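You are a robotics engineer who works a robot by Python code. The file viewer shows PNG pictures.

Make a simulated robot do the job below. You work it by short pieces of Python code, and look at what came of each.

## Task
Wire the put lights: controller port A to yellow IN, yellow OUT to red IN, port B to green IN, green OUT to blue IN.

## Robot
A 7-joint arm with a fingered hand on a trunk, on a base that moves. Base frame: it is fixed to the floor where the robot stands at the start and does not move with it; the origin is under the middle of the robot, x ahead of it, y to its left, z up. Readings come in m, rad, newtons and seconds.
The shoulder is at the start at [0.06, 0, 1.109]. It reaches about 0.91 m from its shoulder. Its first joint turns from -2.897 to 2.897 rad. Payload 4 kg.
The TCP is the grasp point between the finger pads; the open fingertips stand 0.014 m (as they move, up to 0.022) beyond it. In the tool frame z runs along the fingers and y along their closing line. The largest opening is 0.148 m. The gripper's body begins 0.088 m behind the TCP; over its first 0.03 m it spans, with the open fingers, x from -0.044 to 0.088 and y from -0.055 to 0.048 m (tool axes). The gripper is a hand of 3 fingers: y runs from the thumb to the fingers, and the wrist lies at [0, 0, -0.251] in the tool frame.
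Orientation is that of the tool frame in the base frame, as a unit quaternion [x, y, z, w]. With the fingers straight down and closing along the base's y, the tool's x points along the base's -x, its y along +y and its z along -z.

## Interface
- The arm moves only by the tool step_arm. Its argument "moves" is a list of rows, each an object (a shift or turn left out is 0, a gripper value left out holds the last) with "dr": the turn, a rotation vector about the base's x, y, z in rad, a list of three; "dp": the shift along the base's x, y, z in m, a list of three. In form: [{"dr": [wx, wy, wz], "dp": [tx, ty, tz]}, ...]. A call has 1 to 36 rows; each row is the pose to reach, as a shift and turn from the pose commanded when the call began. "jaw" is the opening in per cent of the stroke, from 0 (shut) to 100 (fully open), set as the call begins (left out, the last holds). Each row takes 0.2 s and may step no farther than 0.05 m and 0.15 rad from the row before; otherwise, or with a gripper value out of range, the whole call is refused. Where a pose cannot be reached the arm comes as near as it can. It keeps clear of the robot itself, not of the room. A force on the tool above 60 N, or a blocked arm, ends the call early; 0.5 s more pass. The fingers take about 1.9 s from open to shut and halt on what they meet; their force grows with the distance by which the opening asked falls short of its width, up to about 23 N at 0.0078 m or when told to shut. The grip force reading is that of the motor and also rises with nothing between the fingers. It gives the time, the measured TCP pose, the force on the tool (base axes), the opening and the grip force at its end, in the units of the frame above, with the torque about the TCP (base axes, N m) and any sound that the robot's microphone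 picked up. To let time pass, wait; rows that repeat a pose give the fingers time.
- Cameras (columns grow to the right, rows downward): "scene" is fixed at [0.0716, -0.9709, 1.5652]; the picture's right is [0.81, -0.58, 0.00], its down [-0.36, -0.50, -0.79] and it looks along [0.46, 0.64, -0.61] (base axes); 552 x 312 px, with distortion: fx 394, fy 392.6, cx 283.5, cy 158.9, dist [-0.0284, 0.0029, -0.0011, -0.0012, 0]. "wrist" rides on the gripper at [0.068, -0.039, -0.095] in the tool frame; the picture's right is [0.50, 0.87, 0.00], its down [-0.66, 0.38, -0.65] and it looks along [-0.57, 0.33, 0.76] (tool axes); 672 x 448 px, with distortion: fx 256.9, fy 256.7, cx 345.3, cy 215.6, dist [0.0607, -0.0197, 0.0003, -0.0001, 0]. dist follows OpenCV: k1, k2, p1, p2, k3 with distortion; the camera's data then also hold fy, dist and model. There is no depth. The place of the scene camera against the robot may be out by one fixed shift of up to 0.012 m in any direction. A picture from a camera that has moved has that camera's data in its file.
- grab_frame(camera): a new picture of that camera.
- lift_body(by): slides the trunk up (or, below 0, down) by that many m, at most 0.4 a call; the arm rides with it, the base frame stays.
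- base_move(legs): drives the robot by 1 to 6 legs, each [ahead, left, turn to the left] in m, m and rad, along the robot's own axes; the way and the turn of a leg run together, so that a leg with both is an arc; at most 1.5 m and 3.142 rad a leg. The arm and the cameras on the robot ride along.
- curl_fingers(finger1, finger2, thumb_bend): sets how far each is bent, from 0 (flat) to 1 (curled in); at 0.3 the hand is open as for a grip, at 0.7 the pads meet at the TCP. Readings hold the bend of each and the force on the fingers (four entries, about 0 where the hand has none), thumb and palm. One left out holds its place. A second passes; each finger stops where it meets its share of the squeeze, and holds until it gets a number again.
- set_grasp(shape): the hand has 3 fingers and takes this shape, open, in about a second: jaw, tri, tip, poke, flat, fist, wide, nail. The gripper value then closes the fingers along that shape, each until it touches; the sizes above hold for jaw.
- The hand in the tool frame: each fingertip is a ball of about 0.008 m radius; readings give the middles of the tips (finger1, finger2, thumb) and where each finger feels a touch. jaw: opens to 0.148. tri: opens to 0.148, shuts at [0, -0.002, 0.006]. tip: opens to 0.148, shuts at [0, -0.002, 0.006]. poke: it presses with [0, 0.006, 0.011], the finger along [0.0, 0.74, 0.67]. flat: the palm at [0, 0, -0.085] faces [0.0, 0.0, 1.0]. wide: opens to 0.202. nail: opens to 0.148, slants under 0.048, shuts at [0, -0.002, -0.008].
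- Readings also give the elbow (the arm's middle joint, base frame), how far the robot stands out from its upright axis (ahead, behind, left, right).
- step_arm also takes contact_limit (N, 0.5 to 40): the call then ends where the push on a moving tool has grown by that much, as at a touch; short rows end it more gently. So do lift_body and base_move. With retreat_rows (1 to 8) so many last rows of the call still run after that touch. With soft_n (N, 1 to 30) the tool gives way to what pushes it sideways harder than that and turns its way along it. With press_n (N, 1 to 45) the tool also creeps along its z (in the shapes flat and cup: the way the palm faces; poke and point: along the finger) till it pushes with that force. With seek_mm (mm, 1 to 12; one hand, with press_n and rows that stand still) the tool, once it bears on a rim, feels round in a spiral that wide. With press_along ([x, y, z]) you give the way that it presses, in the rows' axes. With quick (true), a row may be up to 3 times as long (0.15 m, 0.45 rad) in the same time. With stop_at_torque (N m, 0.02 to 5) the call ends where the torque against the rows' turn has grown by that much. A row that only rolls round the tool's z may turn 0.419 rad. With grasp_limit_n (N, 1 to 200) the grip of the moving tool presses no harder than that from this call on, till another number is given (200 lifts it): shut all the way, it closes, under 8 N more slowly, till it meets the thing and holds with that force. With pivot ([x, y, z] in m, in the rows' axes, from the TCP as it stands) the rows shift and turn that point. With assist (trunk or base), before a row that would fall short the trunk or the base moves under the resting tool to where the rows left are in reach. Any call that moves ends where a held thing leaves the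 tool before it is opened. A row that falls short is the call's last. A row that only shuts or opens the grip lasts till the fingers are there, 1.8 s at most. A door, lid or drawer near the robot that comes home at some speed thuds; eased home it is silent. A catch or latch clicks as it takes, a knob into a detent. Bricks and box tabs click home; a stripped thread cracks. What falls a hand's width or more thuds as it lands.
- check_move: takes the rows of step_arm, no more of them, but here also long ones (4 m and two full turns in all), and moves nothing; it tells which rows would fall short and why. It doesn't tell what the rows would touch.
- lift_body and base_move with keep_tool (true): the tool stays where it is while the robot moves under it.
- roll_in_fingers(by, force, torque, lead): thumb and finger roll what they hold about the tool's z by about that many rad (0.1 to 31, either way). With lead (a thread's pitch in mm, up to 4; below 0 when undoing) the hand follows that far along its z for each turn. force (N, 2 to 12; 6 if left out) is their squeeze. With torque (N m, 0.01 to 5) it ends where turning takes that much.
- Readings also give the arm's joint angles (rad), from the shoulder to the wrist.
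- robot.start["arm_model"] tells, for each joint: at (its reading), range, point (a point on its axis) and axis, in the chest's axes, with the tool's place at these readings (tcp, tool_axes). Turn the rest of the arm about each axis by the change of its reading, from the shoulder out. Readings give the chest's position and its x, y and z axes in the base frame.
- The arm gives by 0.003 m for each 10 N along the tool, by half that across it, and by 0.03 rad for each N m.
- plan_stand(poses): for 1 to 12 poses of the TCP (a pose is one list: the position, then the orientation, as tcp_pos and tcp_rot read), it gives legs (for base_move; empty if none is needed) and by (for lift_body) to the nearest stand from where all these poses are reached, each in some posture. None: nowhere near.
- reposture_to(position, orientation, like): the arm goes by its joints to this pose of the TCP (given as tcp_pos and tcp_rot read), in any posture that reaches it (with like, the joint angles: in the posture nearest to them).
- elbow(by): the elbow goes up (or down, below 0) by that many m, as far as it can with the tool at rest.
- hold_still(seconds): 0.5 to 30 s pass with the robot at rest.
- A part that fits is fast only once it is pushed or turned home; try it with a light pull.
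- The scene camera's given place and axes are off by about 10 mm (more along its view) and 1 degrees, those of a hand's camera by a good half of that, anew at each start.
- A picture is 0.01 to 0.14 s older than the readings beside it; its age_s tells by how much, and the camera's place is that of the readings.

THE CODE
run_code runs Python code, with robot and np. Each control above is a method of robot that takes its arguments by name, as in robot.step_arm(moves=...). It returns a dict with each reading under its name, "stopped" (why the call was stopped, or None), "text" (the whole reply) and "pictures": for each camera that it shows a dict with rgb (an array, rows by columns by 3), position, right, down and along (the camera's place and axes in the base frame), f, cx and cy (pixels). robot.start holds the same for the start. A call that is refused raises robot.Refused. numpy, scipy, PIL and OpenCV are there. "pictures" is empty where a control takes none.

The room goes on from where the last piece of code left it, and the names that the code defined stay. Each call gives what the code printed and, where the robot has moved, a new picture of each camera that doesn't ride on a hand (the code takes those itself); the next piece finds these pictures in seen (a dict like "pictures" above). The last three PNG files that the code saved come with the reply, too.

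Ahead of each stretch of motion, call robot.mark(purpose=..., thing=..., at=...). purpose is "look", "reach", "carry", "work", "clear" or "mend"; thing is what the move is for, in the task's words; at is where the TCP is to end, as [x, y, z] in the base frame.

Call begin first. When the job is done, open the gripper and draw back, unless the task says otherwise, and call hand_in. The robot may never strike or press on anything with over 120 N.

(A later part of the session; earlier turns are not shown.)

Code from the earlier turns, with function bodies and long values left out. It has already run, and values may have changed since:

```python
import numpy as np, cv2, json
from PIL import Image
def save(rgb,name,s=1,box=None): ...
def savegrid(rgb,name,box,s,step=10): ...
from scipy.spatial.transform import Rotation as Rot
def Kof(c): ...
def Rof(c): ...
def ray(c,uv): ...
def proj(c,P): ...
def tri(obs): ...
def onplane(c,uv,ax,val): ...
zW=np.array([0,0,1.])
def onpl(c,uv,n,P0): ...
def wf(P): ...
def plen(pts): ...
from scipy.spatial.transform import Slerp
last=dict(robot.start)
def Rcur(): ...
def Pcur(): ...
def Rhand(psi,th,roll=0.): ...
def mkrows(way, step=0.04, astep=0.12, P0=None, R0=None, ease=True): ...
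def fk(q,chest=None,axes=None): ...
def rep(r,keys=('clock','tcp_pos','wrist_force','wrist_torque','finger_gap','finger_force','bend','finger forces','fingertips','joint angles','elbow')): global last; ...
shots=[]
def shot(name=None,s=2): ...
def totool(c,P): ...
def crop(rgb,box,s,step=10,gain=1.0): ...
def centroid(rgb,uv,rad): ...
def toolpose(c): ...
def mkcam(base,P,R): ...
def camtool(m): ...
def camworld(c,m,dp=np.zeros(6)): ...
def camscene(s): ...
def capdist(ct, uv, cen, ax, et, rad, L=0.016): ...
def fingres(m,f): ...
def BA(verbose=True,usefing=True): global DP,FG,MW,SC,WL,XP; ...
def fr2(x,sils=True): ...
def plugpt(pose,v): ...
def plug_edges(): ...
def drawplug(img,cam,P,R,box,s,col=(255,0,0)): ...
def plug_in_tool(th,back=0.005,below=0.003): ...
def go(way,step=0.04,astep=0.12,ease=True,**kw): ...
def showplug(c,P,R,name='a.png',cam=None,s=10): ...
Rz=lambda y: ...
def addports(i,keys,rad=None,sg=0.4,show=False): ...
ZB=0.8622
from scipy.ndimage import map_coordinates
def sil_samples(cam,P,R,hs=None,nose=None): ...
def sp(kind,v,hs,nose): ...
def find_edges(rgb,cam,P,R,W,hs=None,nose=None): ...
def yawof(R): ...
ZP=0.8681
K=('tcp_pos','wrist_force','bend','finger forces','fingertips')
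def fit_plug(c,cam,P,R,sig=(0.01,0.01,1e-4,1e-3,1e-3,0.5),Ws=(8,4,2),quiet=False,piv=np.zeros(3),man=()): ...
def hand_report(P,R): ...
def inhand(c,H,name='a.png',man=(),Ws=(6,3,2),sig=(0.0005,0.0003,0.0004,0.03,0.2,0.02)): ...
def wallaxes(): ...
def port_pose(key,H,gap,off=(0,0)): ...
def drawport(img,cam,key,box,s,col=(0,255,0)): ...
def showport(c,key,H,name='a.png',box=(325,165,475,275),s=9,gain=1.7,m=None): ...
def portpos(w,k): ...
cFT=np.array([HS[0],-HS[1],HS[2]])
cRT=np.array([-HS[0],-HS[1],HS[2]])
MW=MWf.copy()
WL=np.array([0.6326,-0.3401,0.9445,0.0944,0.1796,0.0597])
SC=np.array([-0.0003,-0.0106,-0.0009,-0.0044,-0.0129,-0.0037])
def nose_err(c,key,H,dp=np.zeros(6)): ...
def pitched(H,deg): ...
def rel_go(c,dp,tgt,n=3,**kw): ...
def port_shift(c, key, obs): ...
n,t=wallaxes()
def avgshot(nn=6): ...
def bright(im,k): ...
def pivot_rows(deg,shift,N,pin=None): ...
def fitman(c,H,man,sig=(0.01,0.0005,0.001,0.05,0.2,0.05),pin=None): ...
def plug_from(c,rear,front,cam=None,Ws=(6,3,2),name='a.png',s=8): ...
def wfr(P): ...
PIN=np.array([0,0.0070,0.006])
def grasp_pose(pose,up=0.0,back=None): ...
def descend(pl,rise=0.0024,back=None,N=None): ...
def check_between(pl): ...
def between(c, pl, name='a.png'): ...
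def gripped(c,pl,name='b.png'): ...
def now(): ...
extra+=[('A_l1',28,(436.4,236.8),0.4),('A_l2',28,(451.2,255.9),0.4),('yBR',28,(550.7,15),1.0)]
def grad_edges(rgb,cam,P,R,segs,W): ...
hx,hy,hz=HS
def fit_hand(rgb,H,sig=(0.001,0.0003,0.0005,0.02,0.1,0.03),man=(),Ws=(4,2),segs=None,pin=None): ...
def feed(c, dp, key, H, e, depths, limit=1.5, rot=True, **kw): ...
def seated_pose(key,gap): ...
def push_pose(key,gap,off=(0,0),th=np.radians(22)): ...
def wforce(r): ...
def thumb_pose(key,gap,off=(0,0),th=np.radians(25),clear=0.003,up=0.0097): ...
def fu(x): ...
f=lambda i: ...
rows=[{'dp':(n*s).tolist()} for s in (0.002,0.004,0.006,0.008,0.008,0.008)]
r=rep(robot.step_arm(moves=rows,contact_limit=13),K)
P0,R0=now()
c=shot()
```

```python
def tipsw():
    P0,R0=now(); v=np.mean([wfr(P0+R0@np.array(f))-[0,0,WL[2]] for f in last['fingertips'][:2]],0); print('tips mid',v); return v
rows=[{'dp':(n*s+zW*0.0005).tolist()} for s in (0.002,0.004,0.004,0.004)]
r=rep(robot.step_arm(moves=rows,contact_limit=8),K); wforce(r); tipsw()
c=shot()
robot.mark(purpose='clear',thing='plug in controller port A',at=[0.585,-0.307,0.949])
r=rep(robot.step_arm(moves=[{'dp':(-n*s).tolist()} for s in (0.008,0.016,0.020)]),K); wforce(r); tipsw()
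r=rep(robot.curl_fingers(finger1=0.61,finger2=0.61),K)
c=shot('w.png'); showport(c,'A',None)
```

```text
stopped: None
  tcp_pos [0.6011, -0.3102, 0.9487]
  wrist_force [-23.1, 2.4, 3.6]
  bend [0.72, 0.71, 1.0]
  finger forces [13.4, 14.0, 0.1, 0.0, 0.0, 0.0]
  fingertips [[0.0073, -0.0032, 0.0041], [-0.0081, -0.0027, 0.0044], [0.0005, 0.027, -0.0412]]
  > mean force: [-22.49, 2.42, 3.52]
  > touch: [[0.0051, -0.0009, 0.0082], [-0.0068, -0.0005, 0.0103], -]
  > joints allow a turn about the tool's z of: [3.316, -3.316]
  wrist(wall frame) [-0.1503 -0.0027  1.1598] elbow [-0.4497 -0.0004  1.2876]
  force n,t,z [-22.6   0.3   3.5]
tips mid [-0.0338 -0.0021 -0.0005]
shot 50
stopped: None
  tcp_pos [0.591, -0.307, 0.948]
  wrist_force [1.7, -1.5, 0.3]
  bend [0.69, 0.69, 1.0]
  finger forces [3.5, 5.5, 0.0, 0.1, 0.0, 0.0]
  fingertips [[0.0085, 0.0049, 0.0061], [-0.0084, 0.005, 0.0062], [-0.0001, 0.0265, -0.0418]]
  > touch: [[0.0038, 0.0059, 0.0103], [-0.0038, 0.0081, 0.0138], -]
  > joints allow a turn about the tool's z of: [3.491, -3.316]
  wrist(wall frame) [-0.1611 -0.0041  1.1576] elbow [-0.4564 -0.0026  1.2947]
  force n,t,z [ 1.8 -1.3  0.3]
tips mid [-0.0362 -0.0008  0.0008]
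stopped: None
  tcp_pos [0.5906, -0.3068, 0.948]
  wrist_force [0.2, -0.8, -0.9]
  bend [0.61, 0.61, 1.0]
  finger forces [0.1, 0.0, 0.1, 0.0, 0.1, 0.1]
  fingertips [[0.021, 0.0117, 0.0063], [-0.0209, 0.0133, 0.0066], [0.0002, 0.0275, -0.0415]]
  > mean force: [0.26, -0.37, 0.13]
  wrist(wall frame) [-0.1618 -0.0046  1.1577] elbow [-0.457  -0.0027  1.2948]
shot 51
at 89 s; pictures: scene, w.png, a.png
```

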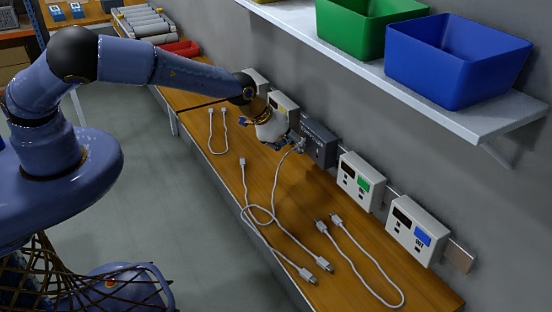

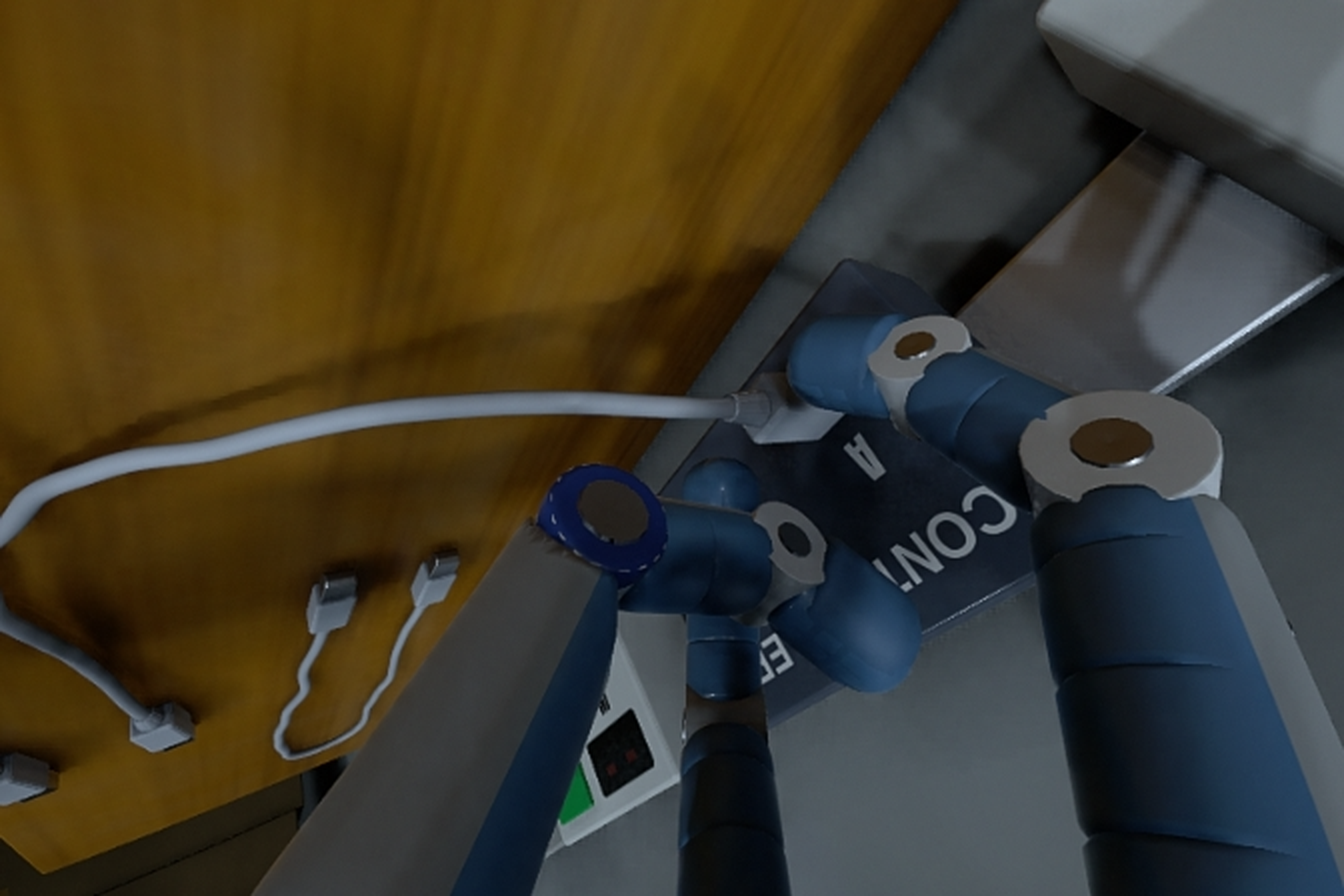

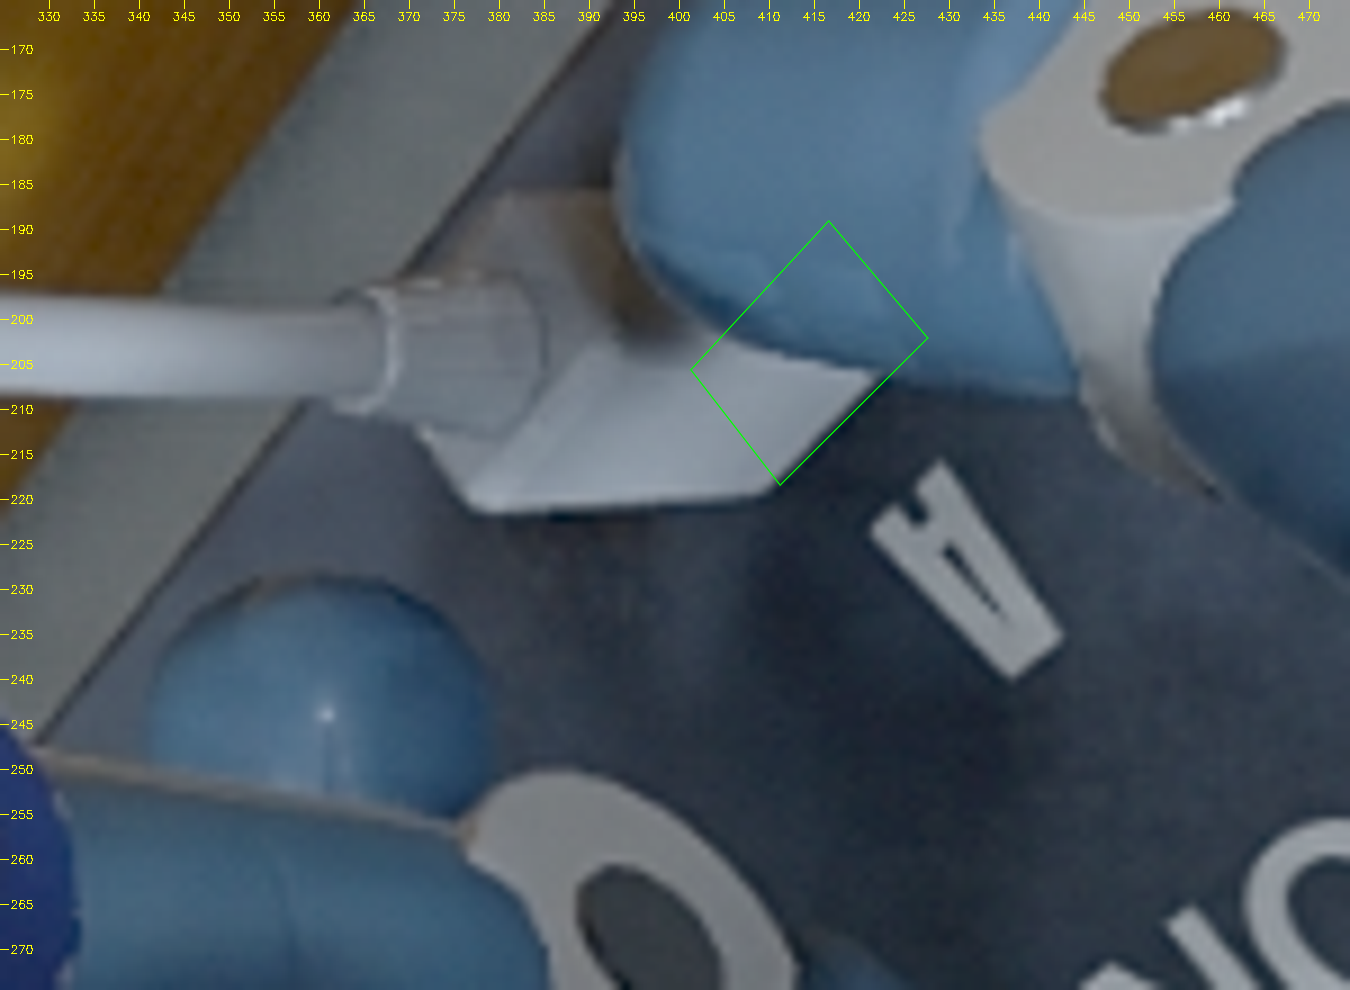

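```python
extra+=[('A_l1',51,(421.2,223.2),0.4),('A_l2',51,(437,240.2),0.4)]
cw=camworld(c,MW); dq=np.mean([onpl(cw,uv,n,WL[:3])-XP[k] for k,uv in (('A_l1',(421.2,223.2)),('A_l2',(437,240.2)))],0)
for g in (0,0.001,0.002,0.003):
    P,R=seated_pose('A',g); print(g,proj(cw,[P+dq+R@cFT,P+dq+R@cRT]).ravel())
print('seen',(410,219.8),(377.3,221.7))
sc=seen['scene']['rgb']; savegrid(sc,'a.png',(195,95,355,300),6)
cs=camscene(SC)
def scene_plug(rear,front,z=None):
    a_=onplane(cs,rear,2,ZP+0.003); b_=onplane(cs,front,2,ZP+0.003); return a_,b_,np.degrees(np.arctan2(*(b_-a_)[[1,0]]))
for uv in [(178,112),(313,311),(246,215)]: print(wfr(onplane(cs,uv,2,ZB)))
```

```text
0 [410.1029 219.2394 380.7007 222.3693]
0.001 [409.1159 219.3442 379.431  222.5048]
0.002 [408.1201 219.45   378.1482 222.6418]
0.003 [407.1153 219.5567 376.852  222.7802]
seen (410, 219.8) (377.3, 221.7)
[-0.2084  0.4728  0.8622]
[-0.2246 -0.3878  0.8622]
[-0.2226 -0.0876  0.8622]
at 89 s; pictures: a.png
```

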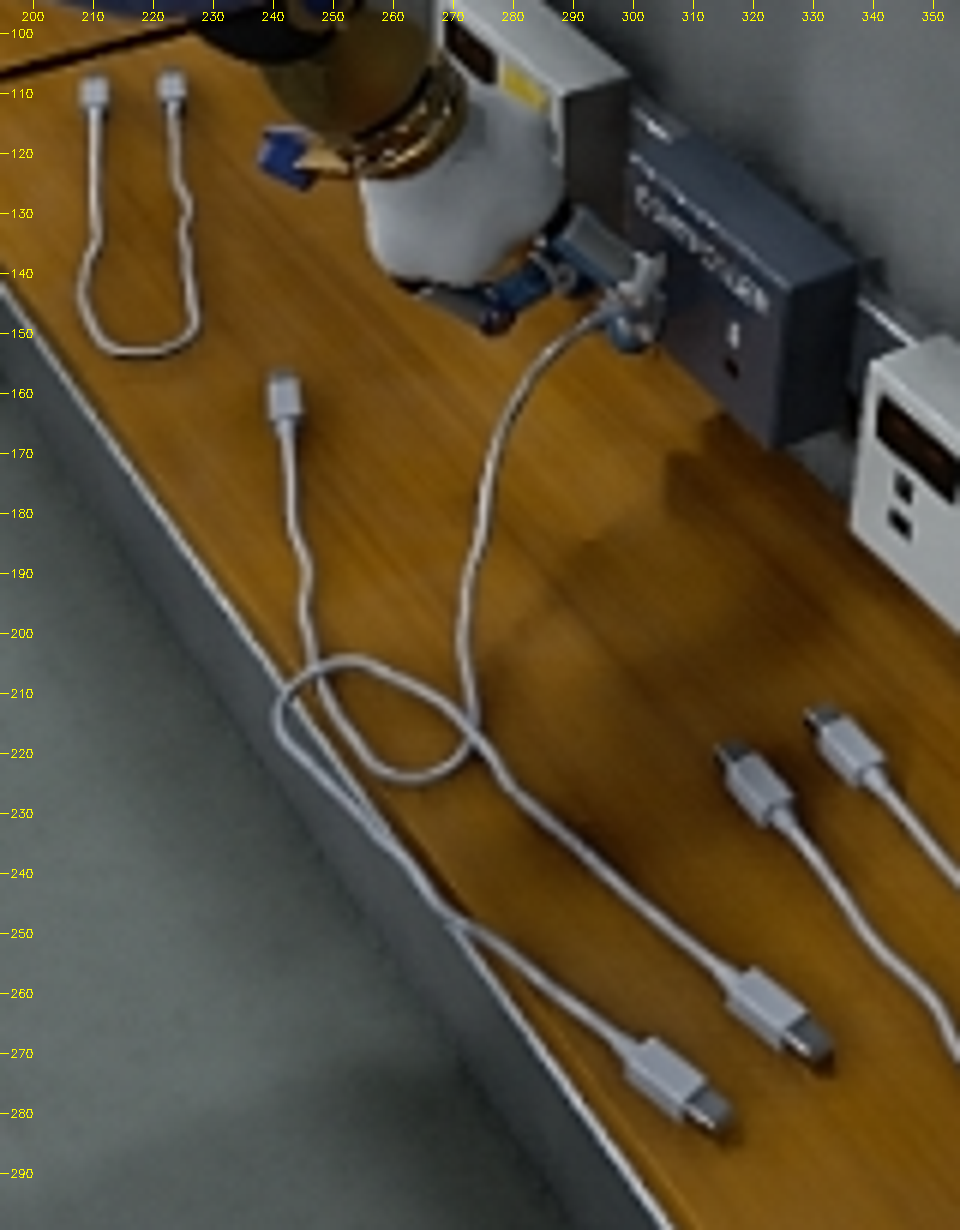

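```python
def scene_pl(rear,front,center):
    a_,b_,y=scene_plug(rear,front); P=onplane(cs,center,2,ZP+0.002); pl=np.array([P[0],P[1],ZP,np.radians(y)]); print('plug',pl,y,wfr(P)); return pl
pl=scene_pl((242.6,172),(241.8,157),(242,161))
Pg,Rg=grasp_pose(pl,up=0.028)
robot.mark(purpose='reach',thing='other plug of the port A cable, for yellow IN',at=grasp_pose(pl)[0].tolist())
P0,R0=now()
sl=Slerp([0,1],Rot.from_matrix([R0,Rg]))
way=[(P0+zW*0.018-n*0.012+t*0.003,sl(0.08).as_matrix()),(P0*0.45+Pg*0.55+zW*0.028,sl(0.6).as_matrix()),(Pg,Rg)]
r=go(way,step=0.03,astep=0.12)
c=shot('w.png')
def find_plug(c,pl,name='a.png',span=0.012,dyaw=20):
    # coarse search by colour, then the edge fit
    cw=camworld(c,MW); im=c['rgb'].astype(float); Rr,B=im[:,:,0],im[:,:,2]
    plug=((B>0.95*Rr)&(B<1.45*Rr)&(B>45)).astype(float); bench=(Rr>1.6*B).astype(float); sc_=cv2.GaussianBlur(plug-bench,(0,0),1.5)
    gx,gy=np.meshgrid(np.linspace(-0.012,0.012,9),np.linspace(-0.006,0.006,5)); top=np.c_[gx.ravel(),gy.ravel(),np.full(gx.size,hz)]; bot=top*[1,1,-1]
    ring=np.array([[x,s*0.011,z] for x in np.linspace(-0.024,0.012,10) for s in(-1,1) for z in (-hz,hz)])
    cord=np.array([[x,0,0] for x in np.linspace(-0.04,-0.016,8)])
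    pts=np.vstack([top,bot,cord,ring]); wt=np.r_[np.ones(len(top)*2),2*np.ones(len(cord)),-0.5*np.ones(len(ring))]
    best=(-1e9,None)
    for y in pl[3]+np.radians(np.arange(-dyaw,dyaw+1,4)):
        Q=pts@Rz(y).T+pl[:3]; off=np.array([[dx,dy,0] for dx in np.arange(-span,span+1e-6,0.0015) for dy in np.arange(-span,span+1e-6,0.0015)])
        u=proj(cw,(Q[None]+off[:,None]).reshape(-1,3)); v=map_coordinates(sc_,u[:,::-1].T,order=1,mode='constant').reshape(len(off),-1)@wt
        i=np.argmax(v)
        if v[i]>best[0]: best=(v[i],np.r_[pl[:3]+off[i],y])
    q=best[1]; P,R=fit_plug(c,cw,q[:3],Rz(q[3]),Ws=(6,3,2)); q=np.r_[P[:2],ZP,yawof(R)]; print('plug',q,'yaw',np.degrees(q[3]),wfr(P),'moved from guess',(q-pl)[:2]*1000)
    if name: showplug(c,P,R,name=name,s=6)
    return q
pl=find_plug(c,pl)
```

```text
plug [ 0.5047 -0.1933  0.8681  1.0598] 60.7230407838379 [-0.1405  0.1048  0.8701]
stopped: None
  clock 91.5
  tcp_pos [0.4971, -0.2097, 0.9026]
  wrist_force [0.5, 0.3, 0.8]
  wrist_torque [0.01, 0.03, -0.02]
  finger forces [0.0, 0.0, 0.0, 0.1, 0.0, 0.0]
  fingertips [[0.021, 0.0117, 0.0063], [-0.0218, 0.0117, 0.0062], [0.0, 0.0283, -0.0381]]
  joint angles [-1.684, -1.22, -1.836, 1.709, -0.864, 1.037, -1.061]
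  > joints allow a turn about the tool's z of: [4.712, -2.094]
  wrist(wall frame) [-0.1699 -0.0087  1.1306] elbow [-0.4816 -0.0526  1.2137]
  rows 10 off by mm [1.8539 0.1337 1.3626] deg [ 0.0083 -0.1664  0.0027]
shot 52
edges 44 rms px 0.27 shift mm [ 1.0256 -0.0995  0.0466] turn deg [ 0.0004 -0.0065  1.8762]
plug [ 0.5023 -0.1985  0.8681  1.0926] yaw 62.59919210634647 [-0.1424  0.0994  0.8681] moved from guess [-2.4116 -5.1541]
at 91 s; pictures: scene, w.png, a.png
```

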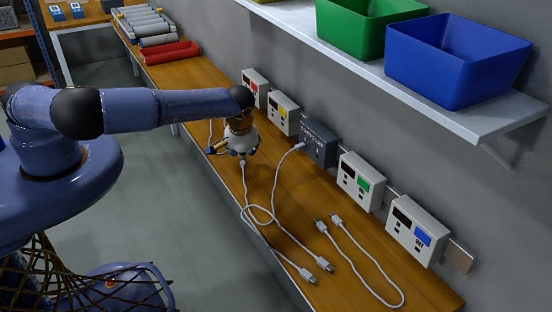

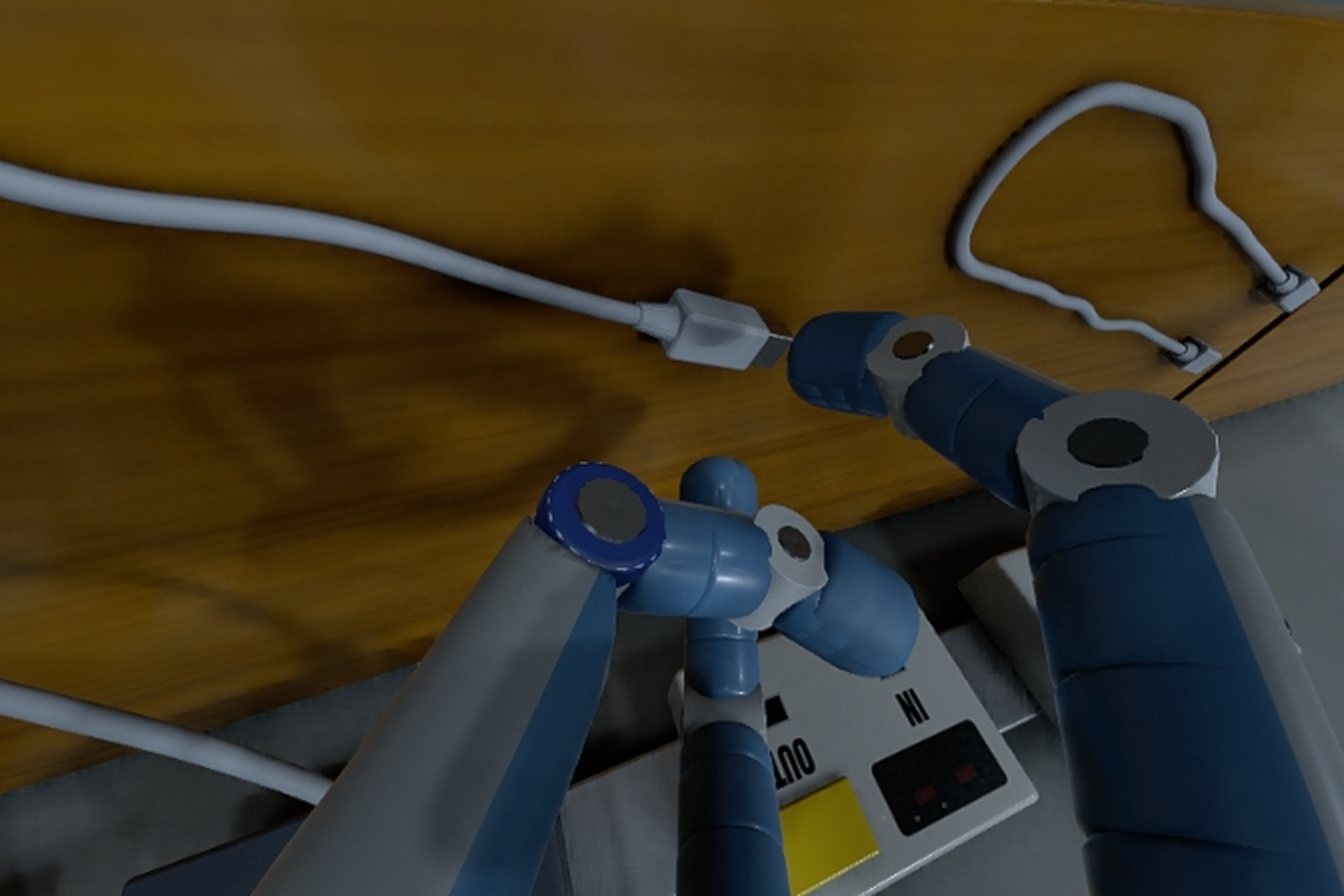

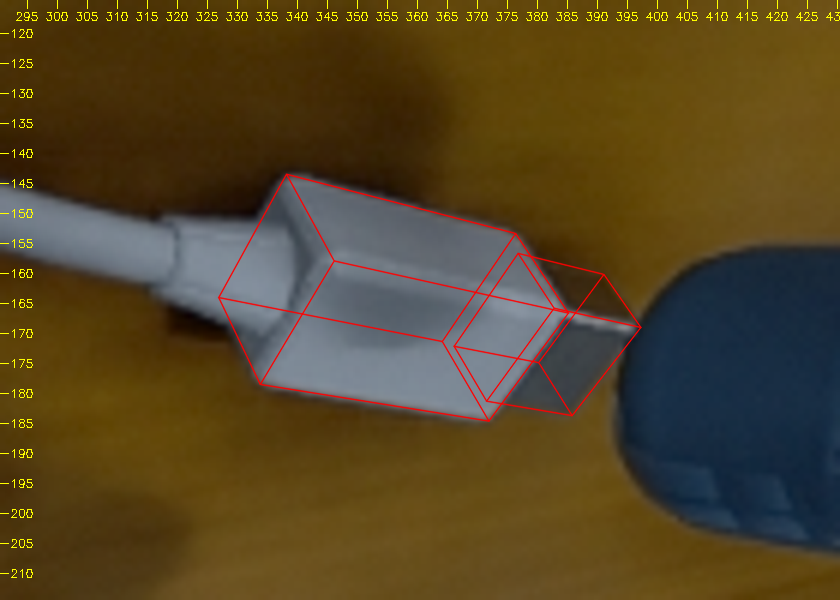

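```python
BACK=0.0096
def pick(pl,squeeze=0.675):
    r=descend(pl)
    c=shot(); Hb=between(c,pl,None); v=Hb[1].T@(PIN-Hb[0])
    sh=Rz(pl[3])@np.array([-BACK-v[0],-v[1],0]); print('off',sh*1000)
    if abs(v[0]+BACK)>0.002 or abs(v[1])>0.002: r=rep(robot.step_arm(moves=[{'dp':sh.tolist()}]),K)
    r=rep(robot.curl_fingers(finger1=squeeze,finger2=squeeze),K)
    c=shot(); Pt,Rt=toolpose(c); Rh=Rt.T@Rz(pl[3]); Ph=PIN+Rh@np.array([0.0075,0,-0.0022])
    H0=fit_hand(c['rgb'],(Ph,Rh),sig=(0.003,0.0005,0.0005,0.005,0.005,0.05),Ws=(6,3,2)); showplug(c,*H0,cam=camtool(MW),s=6)
    return H0
H0=pick(pl)
```

```text
stopped: None
  tcp_pos [0.4921, -0.2151, 0.8736]
  wrist_force [0.1, 0.0, 0.5]
  bend [0.61, 0.61, 1.0]
  finger forces [0.0, 0.0, 0.0, 0.0, 0.1, 0.0]
  fingertips [[0.021, 0.0117, 0.0063], [-0.0215, 0.0122, 0.006], [0.0, 0.0283, -0.0381]]
  > joints allow a turn about the tool's z of: [4.712, -1.92]
  > a touch in row 7; it went on from row 12
  wrist(wall frame) [-0.1688 -0.0144  1.1018] elbow [-0.4742 -0.053   1.2073]
at [ 0.4923 -0.2144  0.8746] off grasp mm [-1.4848  0.4064  1.1854]
shot 53
edges 32 rms px 0.21 shift mm [-0.2919  1.0584  0.1592] turn deg [ 0.0114 -0.176  -0.1272]
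in hand: centre [-0.0005  0.015   0.0121] pinch in plug [-0.0097  0.0005  0.0024] roll,pitch,yaw deg [ 0.1225 -0.4988 -0.3487]
off [ 0.4806 -0.0865  0.    ]
stopped: None
  tcp_pos [0.4915, -0.2158, 0.8737]
  wrist_force [1.0, 0.7, 2.9]
  bend [0.66, 0.66, 1.0]
  finger forces [7.1, 6.8, 0.1, 0.0, 0.0, 0.1]
  fingertips [[0.013, 0.0056, 0.0069], [-0.0136, 0.0052, 0.006], [0.0, 0.0283, -0.0381]]
  > mean force: [0.04, 0.35, 1.0]
  > touch: [[0.009, 0.0059, 0.008], [-0.0064, 0.0055, 0.0069], -]
  wrist(wall frame) [-0.1687 -0.0143  1.1024] elbow [-0.4743 -0.0528  1.2075]
shot 54
res [ 0.2  0.5  0.9  0.9  0.  -0.1 -0.1 -0.2 -0.2 -0.1  0.  -0.1 -0.  -0.  -0.  -0.  -0.  -0.  -0.5 -0.2  0.1  0.   0.1  0.3  0.6  0.4]
in hand: centre [0.0001 0.0131 0.0122] pinch in plug [-0.008  -0.0004  0.0032] roll,pitch,yaw deg [ 0.0081 -0.2813 -1.7468]
nose corner px [409.7777 223.3321]
at 96 s; pictures: scene, a.png
```

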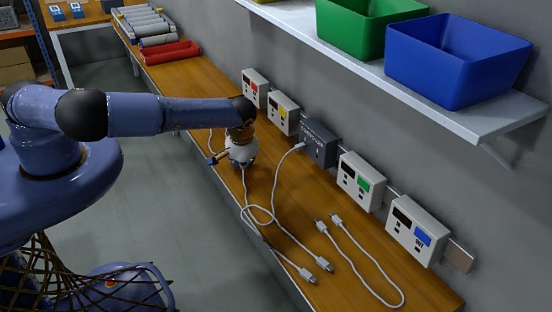

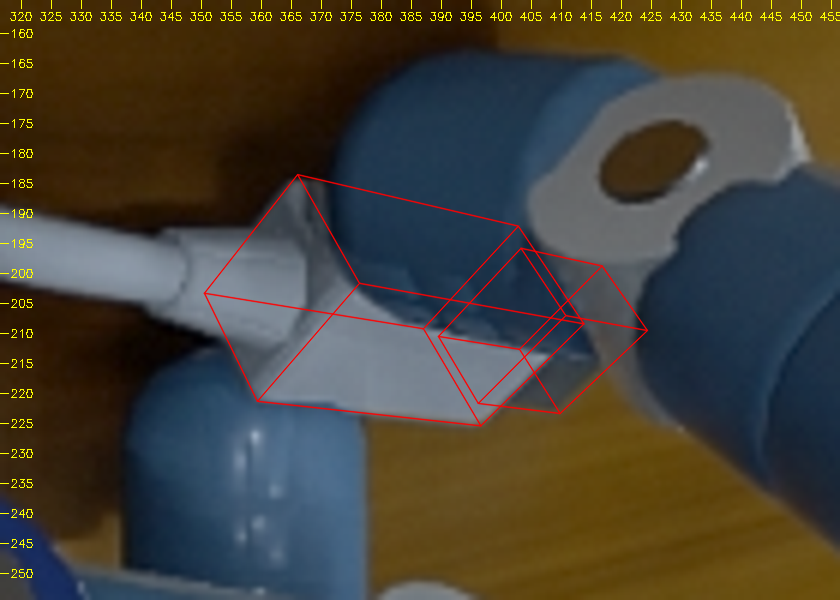

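```python
def carry(key,H0,thing,mids=None,gap=0.008):
    n,t=wallaxes()
    Hn=pitched((H0[0]+H0[1]@np.array([0.0015,0,0.001]),H0[1]),4.5)
    Pp,Rp=port_pose(key,Hn,gap); P0,R0=now(); sl=Slerp([0,1],Rot.from_matrix([R0,Rp]))
    robot.mark(purpose='carry',thing=thing,at=Pp.tolist())
    if mids is None:
        Pm=P0*0.35+Pp*0.65-n*0.012; Pm[2]=Pp[2]-0.008
        mids=[(P0+zW*0.016+(Pp-P0)*[0.04,0.04,0],0.04),(Pm,0.72)]
    r=go([(p,sl(f).as_matrix()) for p,f in mids]+[(Pp,Rp)],step=0.024,astep=0.11)
    c=shot('w.png'); im=avgshot(6)
    H=fit_hand(im,Hn,sig=(0.002,0.0004,0.0008,0.02,0.1,0.03),Ws=(6,3,2)); nose_err(c,key,H); showport(c,key,H,box=(340,175,470,265),s=10)
    return c,H,im
c,H,im=carry('yIN',H0,'plug for yellow IN')
```

```text
stopped: None
  clock 98.6
  tcp_pos [0.6008, -0.1292, 0.9476]
  wrist_force [0.1, 0.1, 0.3]
  wrist_torque [0.02, -0.01, -0.02]
  finger forces [7.9, 8.0, 0.0, 0.1, 0.0, 0.0]
  fingertips [[0.0132, 0.0057, 0.0066], [-0.0132, 0.0049, 0.0056], [-0.0004, 0.0279, -0.0381]]
  joint angles [-2.239, -0.754, -2.246, 1.744, -0.855, 0.677, 0.436]
  > touch: [[0.0082, 0.0068, 0.0062], [-0.0063, 0.0044, 0.0061], -]
  > joints allow a turn about the tool's z of: [2.793, -3.665]
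  wrist(wall frame) [-0.1146  0.171   1.1846] elbow [-0.3908  0.0931  1.3381]
  rows 11 off by mm [ 0.0914 -1.2968 -1.301 ] deg [0.0517 0.0418 0.1335]
shot 55
frame diff 1.7689599277210883
res [-0.   0.3  0.7  1.  -0.1  2.2 -0.2 -0.1  0.  -0.1 -0.   0.   0.2 -0.6 -0.3  0.1  1.1  0.7]
in hand: centre [0.0003 0.0123 0.0114] pinch in plug [-0.0069 -0.0003  0.0032] roll,pitch,yaw deg [ 0.1138 -3.099  -0.3435]
nose corner px [410.7937 224.5134]
nose - port (n,t,z) mm [-10.9173  -0.557   -2.6414]  plug roll,pitch,yaw deg [0.2465 1.701  1.5325]
at 99 s; pictures: scene, w.png, a.png
```

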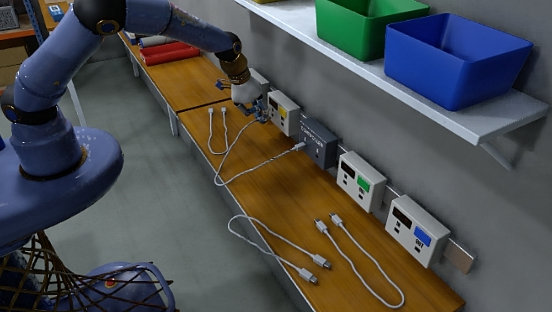

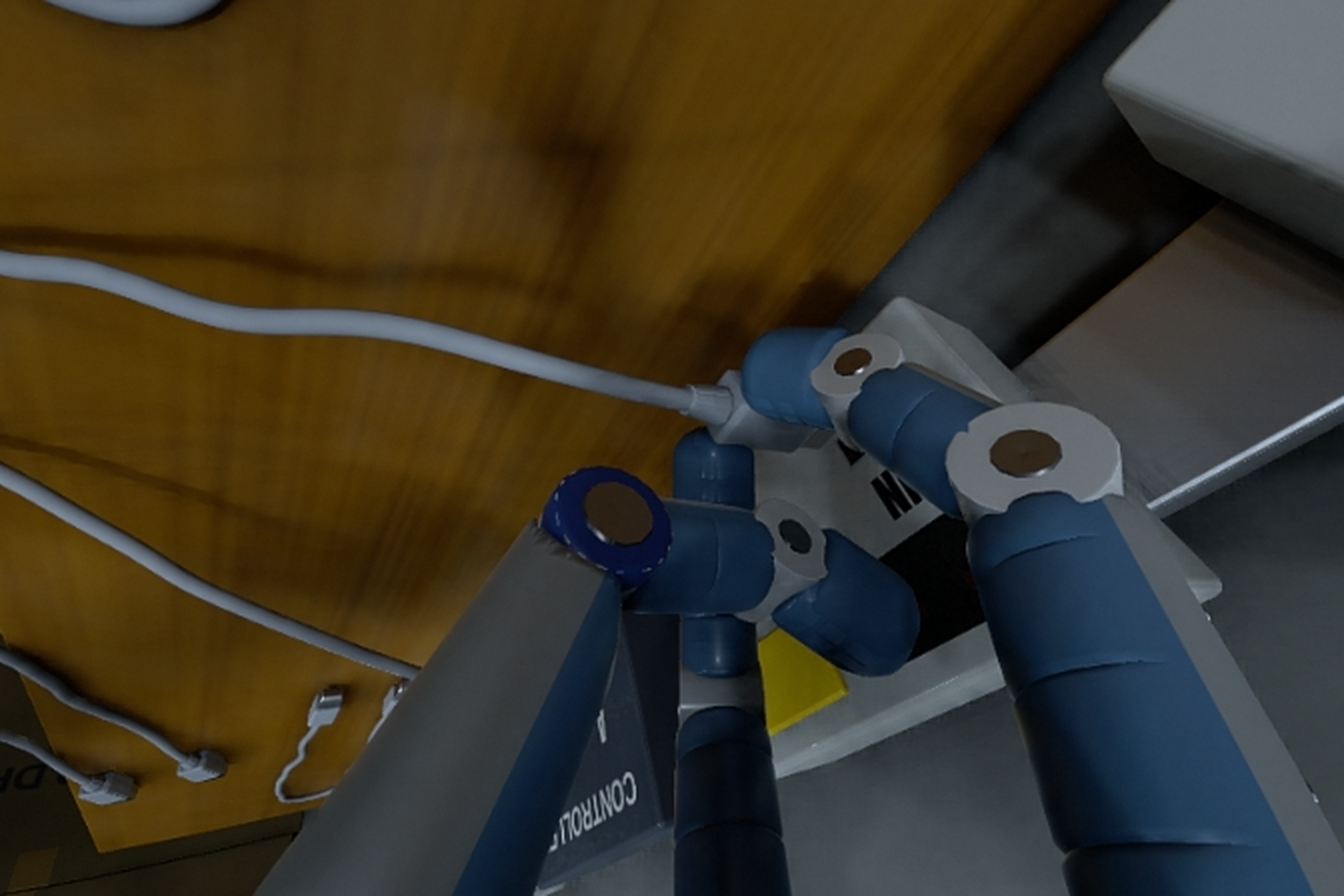

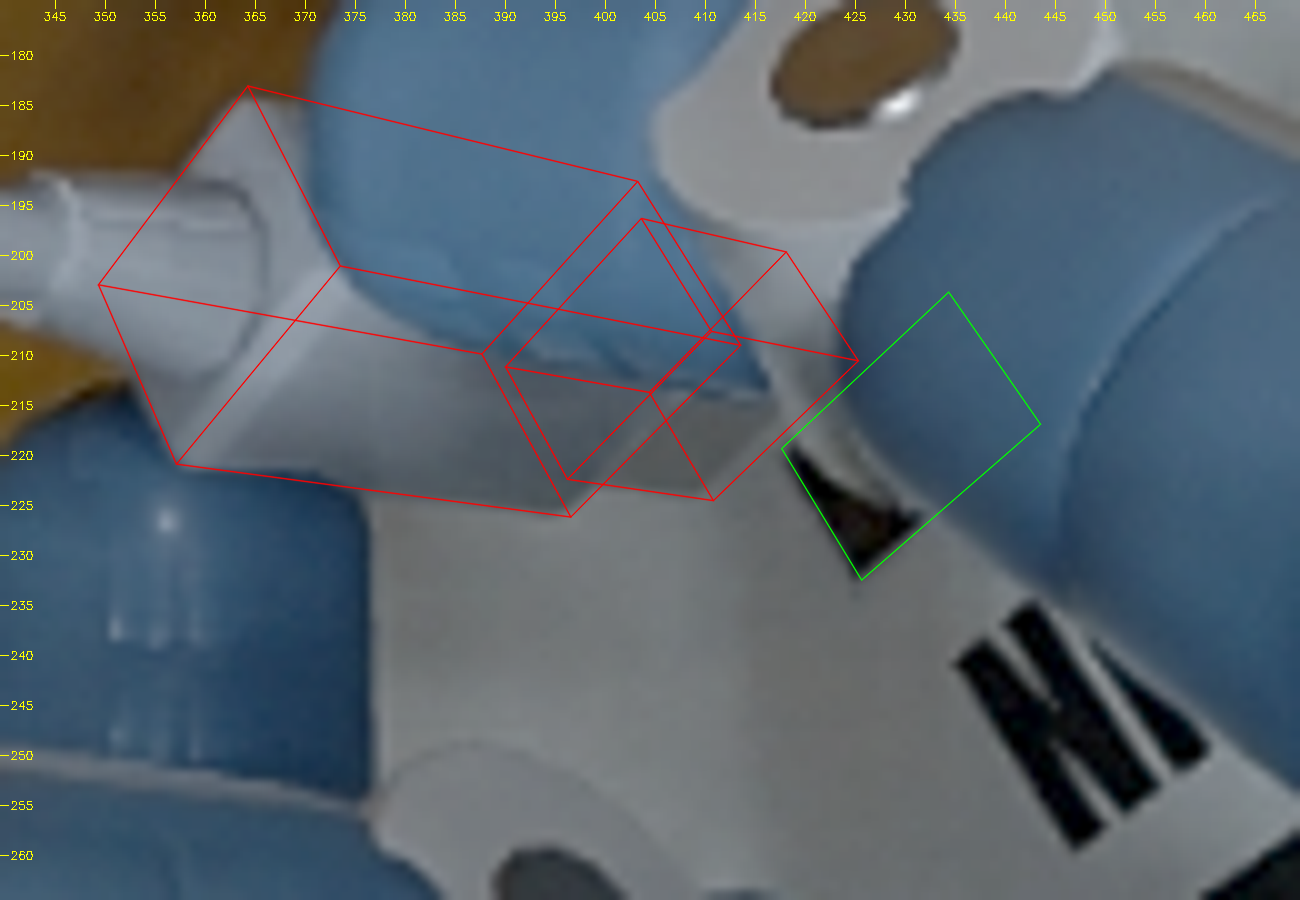

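```python
def insert(c,key,H,thing,corner=None,limit=6.0,last_depth=0.0105):
    e=nose_err(c,key,H)
    if corner is not None:
        ps=port_shift(c,key,[((-1,1),corner)]); e=e-ps; print('port shift',ps*1000)
    n,t=wallaxes(); robot.mark(purpose='work',thing=thing,at=(Pcur()+n*(0.005-e[0])).tolist())
    depths=([e[0]*0.5-0.0015] if e[0]<-0.008 else [])+[-0.0035,-0.0015,0.0005,0.0025,0.0045,0.0065,0.0085,last_depth]
    r=feed(c,np.zeros(6),key,H,e,[d for d in depths if d>e[0]],limit=limit); wforce(r)
    c=shot(); showport(c,key,H,box=(340,175,470,265),s=10); tipsw(); return c
c=insert(c,'yIN',H,'plug into yellow IN',corner=(425.4,232.7))
```

```text
nose - port (n,t,z) mm [-10.9173  -0.557   -2.6414]  plug roll,pitch,yaw deg [0.2465 1.701  1.5325]
port shift [ 0.     -0.1894  0.0247]
stopped: stopped in row 8: the force on the tool changed by as much as was asked; the commanded pose now lies on the row's line, as far along as the tool got
  tcp_pos [0.6133, -0.1283, 0.9507]
  wrist_force [-2.7, 1.1, -0.7]
  bend [0.67, 0.69, 1.0]
  finger forces [8.5, 8.3, 0.1, 0.1, 0.0, 0.0]
  fingertips [[0.0142, 0.0029, 0.0058], [-0.0118, 0.002, 0.0037], [-0.0004, 0.0288, -0.0377]]
  > touch: [[0.0095, 0.0029, 0.0055], [-0.0061, 0.0015, 0.0049], -]
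  > joints allow a turn about the tool's z of: [2.618, -3.665]
  > stopped in row 8: the force on the tool changed by as much as was asked; the commanded pose now lies on the row's line, as far along as the tool got
  wrist(wall frame) [-0.1101  0.1767  1.1849] elbow [-0.3869  0.0905  1.3329]
  force n,t,z [-2.8  0.8 -0.7]
shot 56
tips mid [-0.0341  0.1818  0.0038]
at 101 s; pictures: scene, a.png
```

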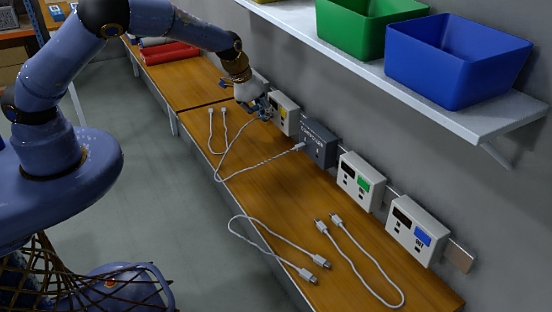

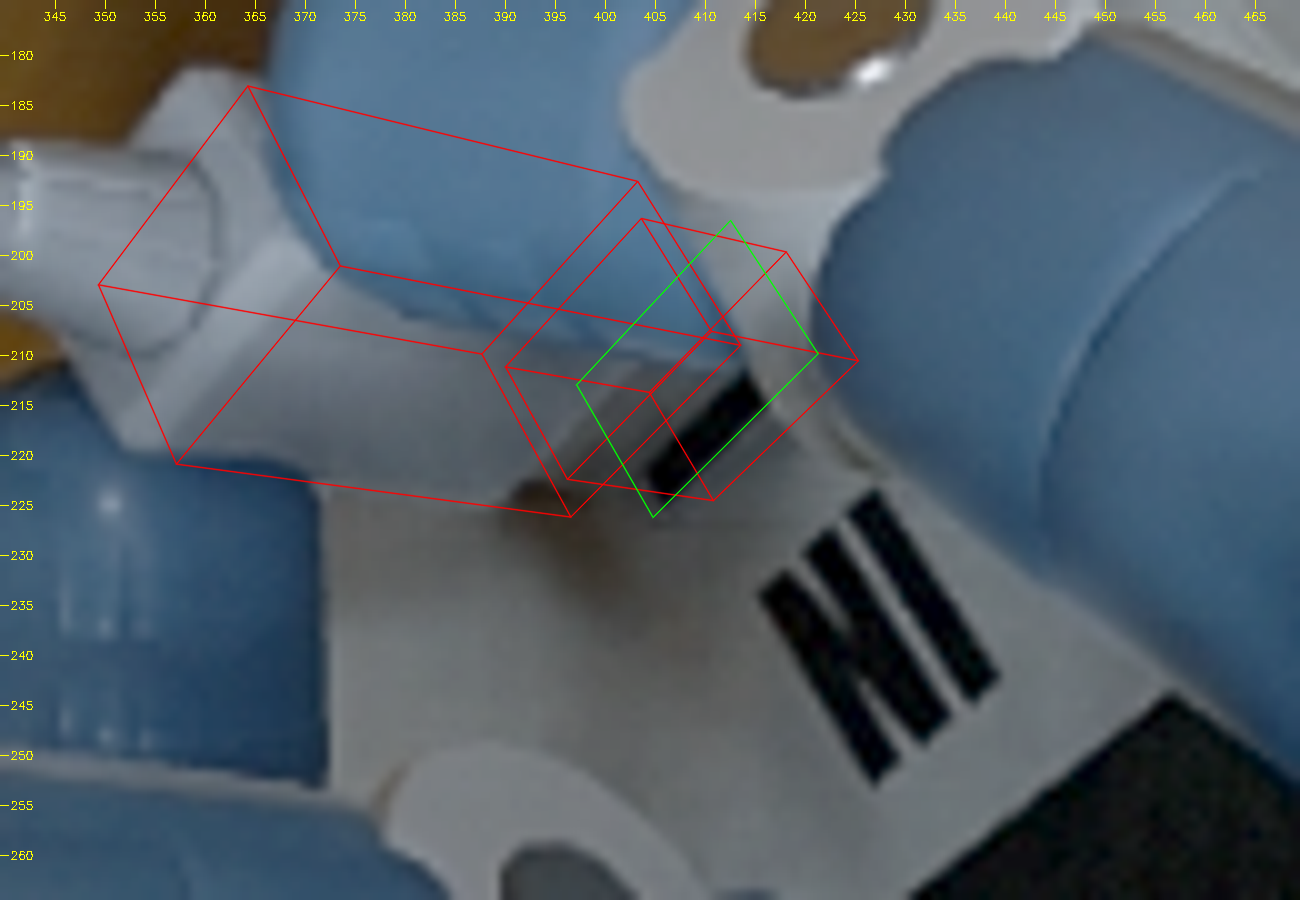

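```python
im=avgshot(12)
def stretch(im,lo,hi): return np.clip((im-lo)*255/(hi-lo),0,255)
Image.fromarray(crop(stretch(im,5,70),(380,203,425,238),22,step=5)).save('b.png')
H2=fit_hand(im,H,sig=(0.004,0.001,0.001,0.03,0.1,0.06),Ws=(6,3,2),man=[(cFT,(391,223.6))]); e=nose_err(c,'yIN',H2); print(port_shift(c,'yIN',[((-1,1),(405.3,226.3))])*1000)
```

```text
frame diff 2.0355603830073696
res [ 0.1  0.3  0.6  1.   0.9  0.4 -1.5 -1.6 -1.5 -1.6 -1.4 -1.2  0.4 -0.   0.1  0.2  0.4  0.2  0.1  0.1  0.2 -0.6 -0.2  0.5  0.2 -0.  -0.7  1.2 -0.7  1.2]
in hand: centre [-0.0001  0.009   0.0112] pinch in plug [-0.0038 -0.0001  0.0041] roll,pitch,yaw deg [-0.6033 -1.996  -2.2904]
nose corner px [404.2122 223.3755]
nose - port (n,t,z) mm [-1.2293  0.4419  0.2439]  plug roll,pitch,yaw deg [-0.6565  0.8966 -2.2454]
[0.     0.2695 0.2955]
at 101 s; pictures: b.png
```

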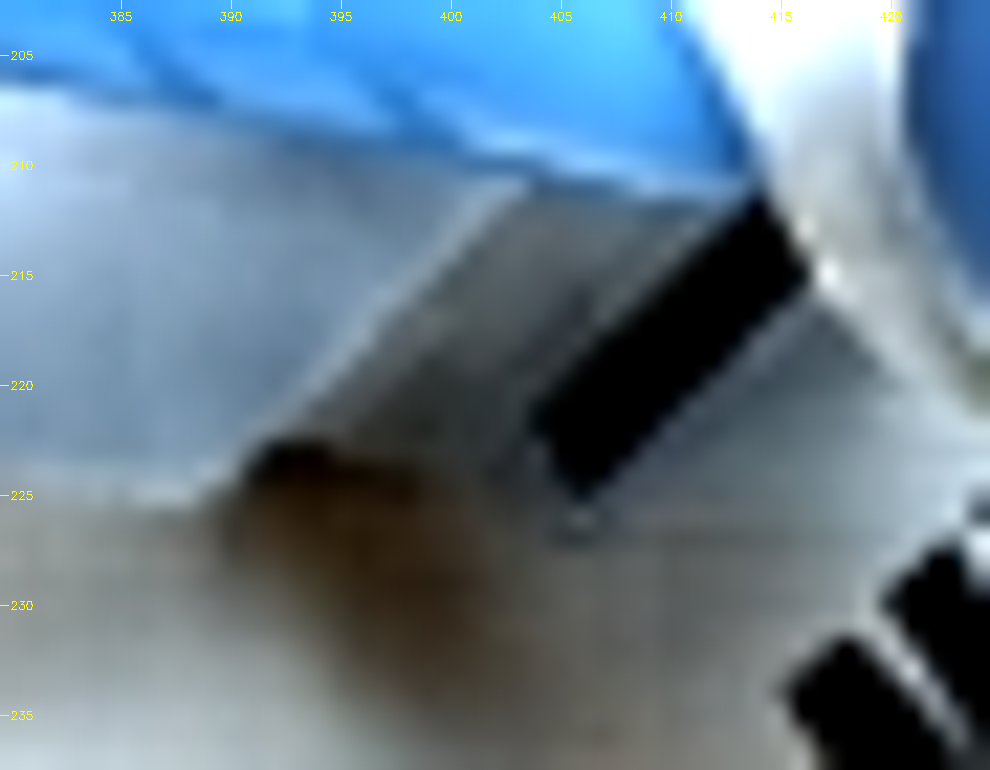

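```python
ims=[]
for i,rear,front in ((51,(162,314),(168,297)),(51,(213,301),(221,287)),(16,(188,300),(194,285))):
    ci=shots[i]; q=plug_from(ci,rear,front,name=None,Ws=(3,2)); cw=camworld(ci,MW); u=proj(cw,q[:3]+Rz(q[3])@[0.012,0,0])[0]; box=np.array([u[0]-17,u[1]-17,u[0]+17,u[1]+17]).astype(int)
    a1=crop(ci['rgb'],box,14,gain=1.8); a2=a1.copy(); drawplug(a2,cw,q[:3],Rz(q[3]),box,14); ims.append(np.vstack([a1,a2]))
Image.fromarray(np.hstack(ims)).save('a.png')
Image.fromarray(np.hstack([crop(shots[4]['rgb'],(395,195,440,240),14,gain=2.0),crop(shots[12]['rgb'],(420,80,470,125),14,gain=2.0)])).save('b.png')
```

```text
edges 45 rms px 0.62 shift mm [-4.6423 -1.415   0.0197] turn deg [ 0.0007  0.0043 -0.5165]
plug [ 0.5274 -0.5187  0.8681  1.4207] yaw 81.40125754458612 wall frame [-0.087  -0.217   0.8681]
edges 46 rms px 0.82 shift mm [-2.6823 -1.4705  0.0104] turn deg [-0.001   0.006   0.1681]
plug [ 0.571  -0.5238  0.8681  1.4193] yaw 81.32162016904832 wall frame [-0.0431 -0.2179  0.8681]
edges 47 rms px 0.51 shift mm [0.2693 0.1631 0.0167] turn deg [ 0.0021  0.005  -3.7508]
plug [ 0.5286 -0.5187  0.8681  1.4219] yaw 81.47053300529426 wall frame [-0.0858 -0.2169  0.8681]
at 101 s; pictures: a.png, b.png
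```

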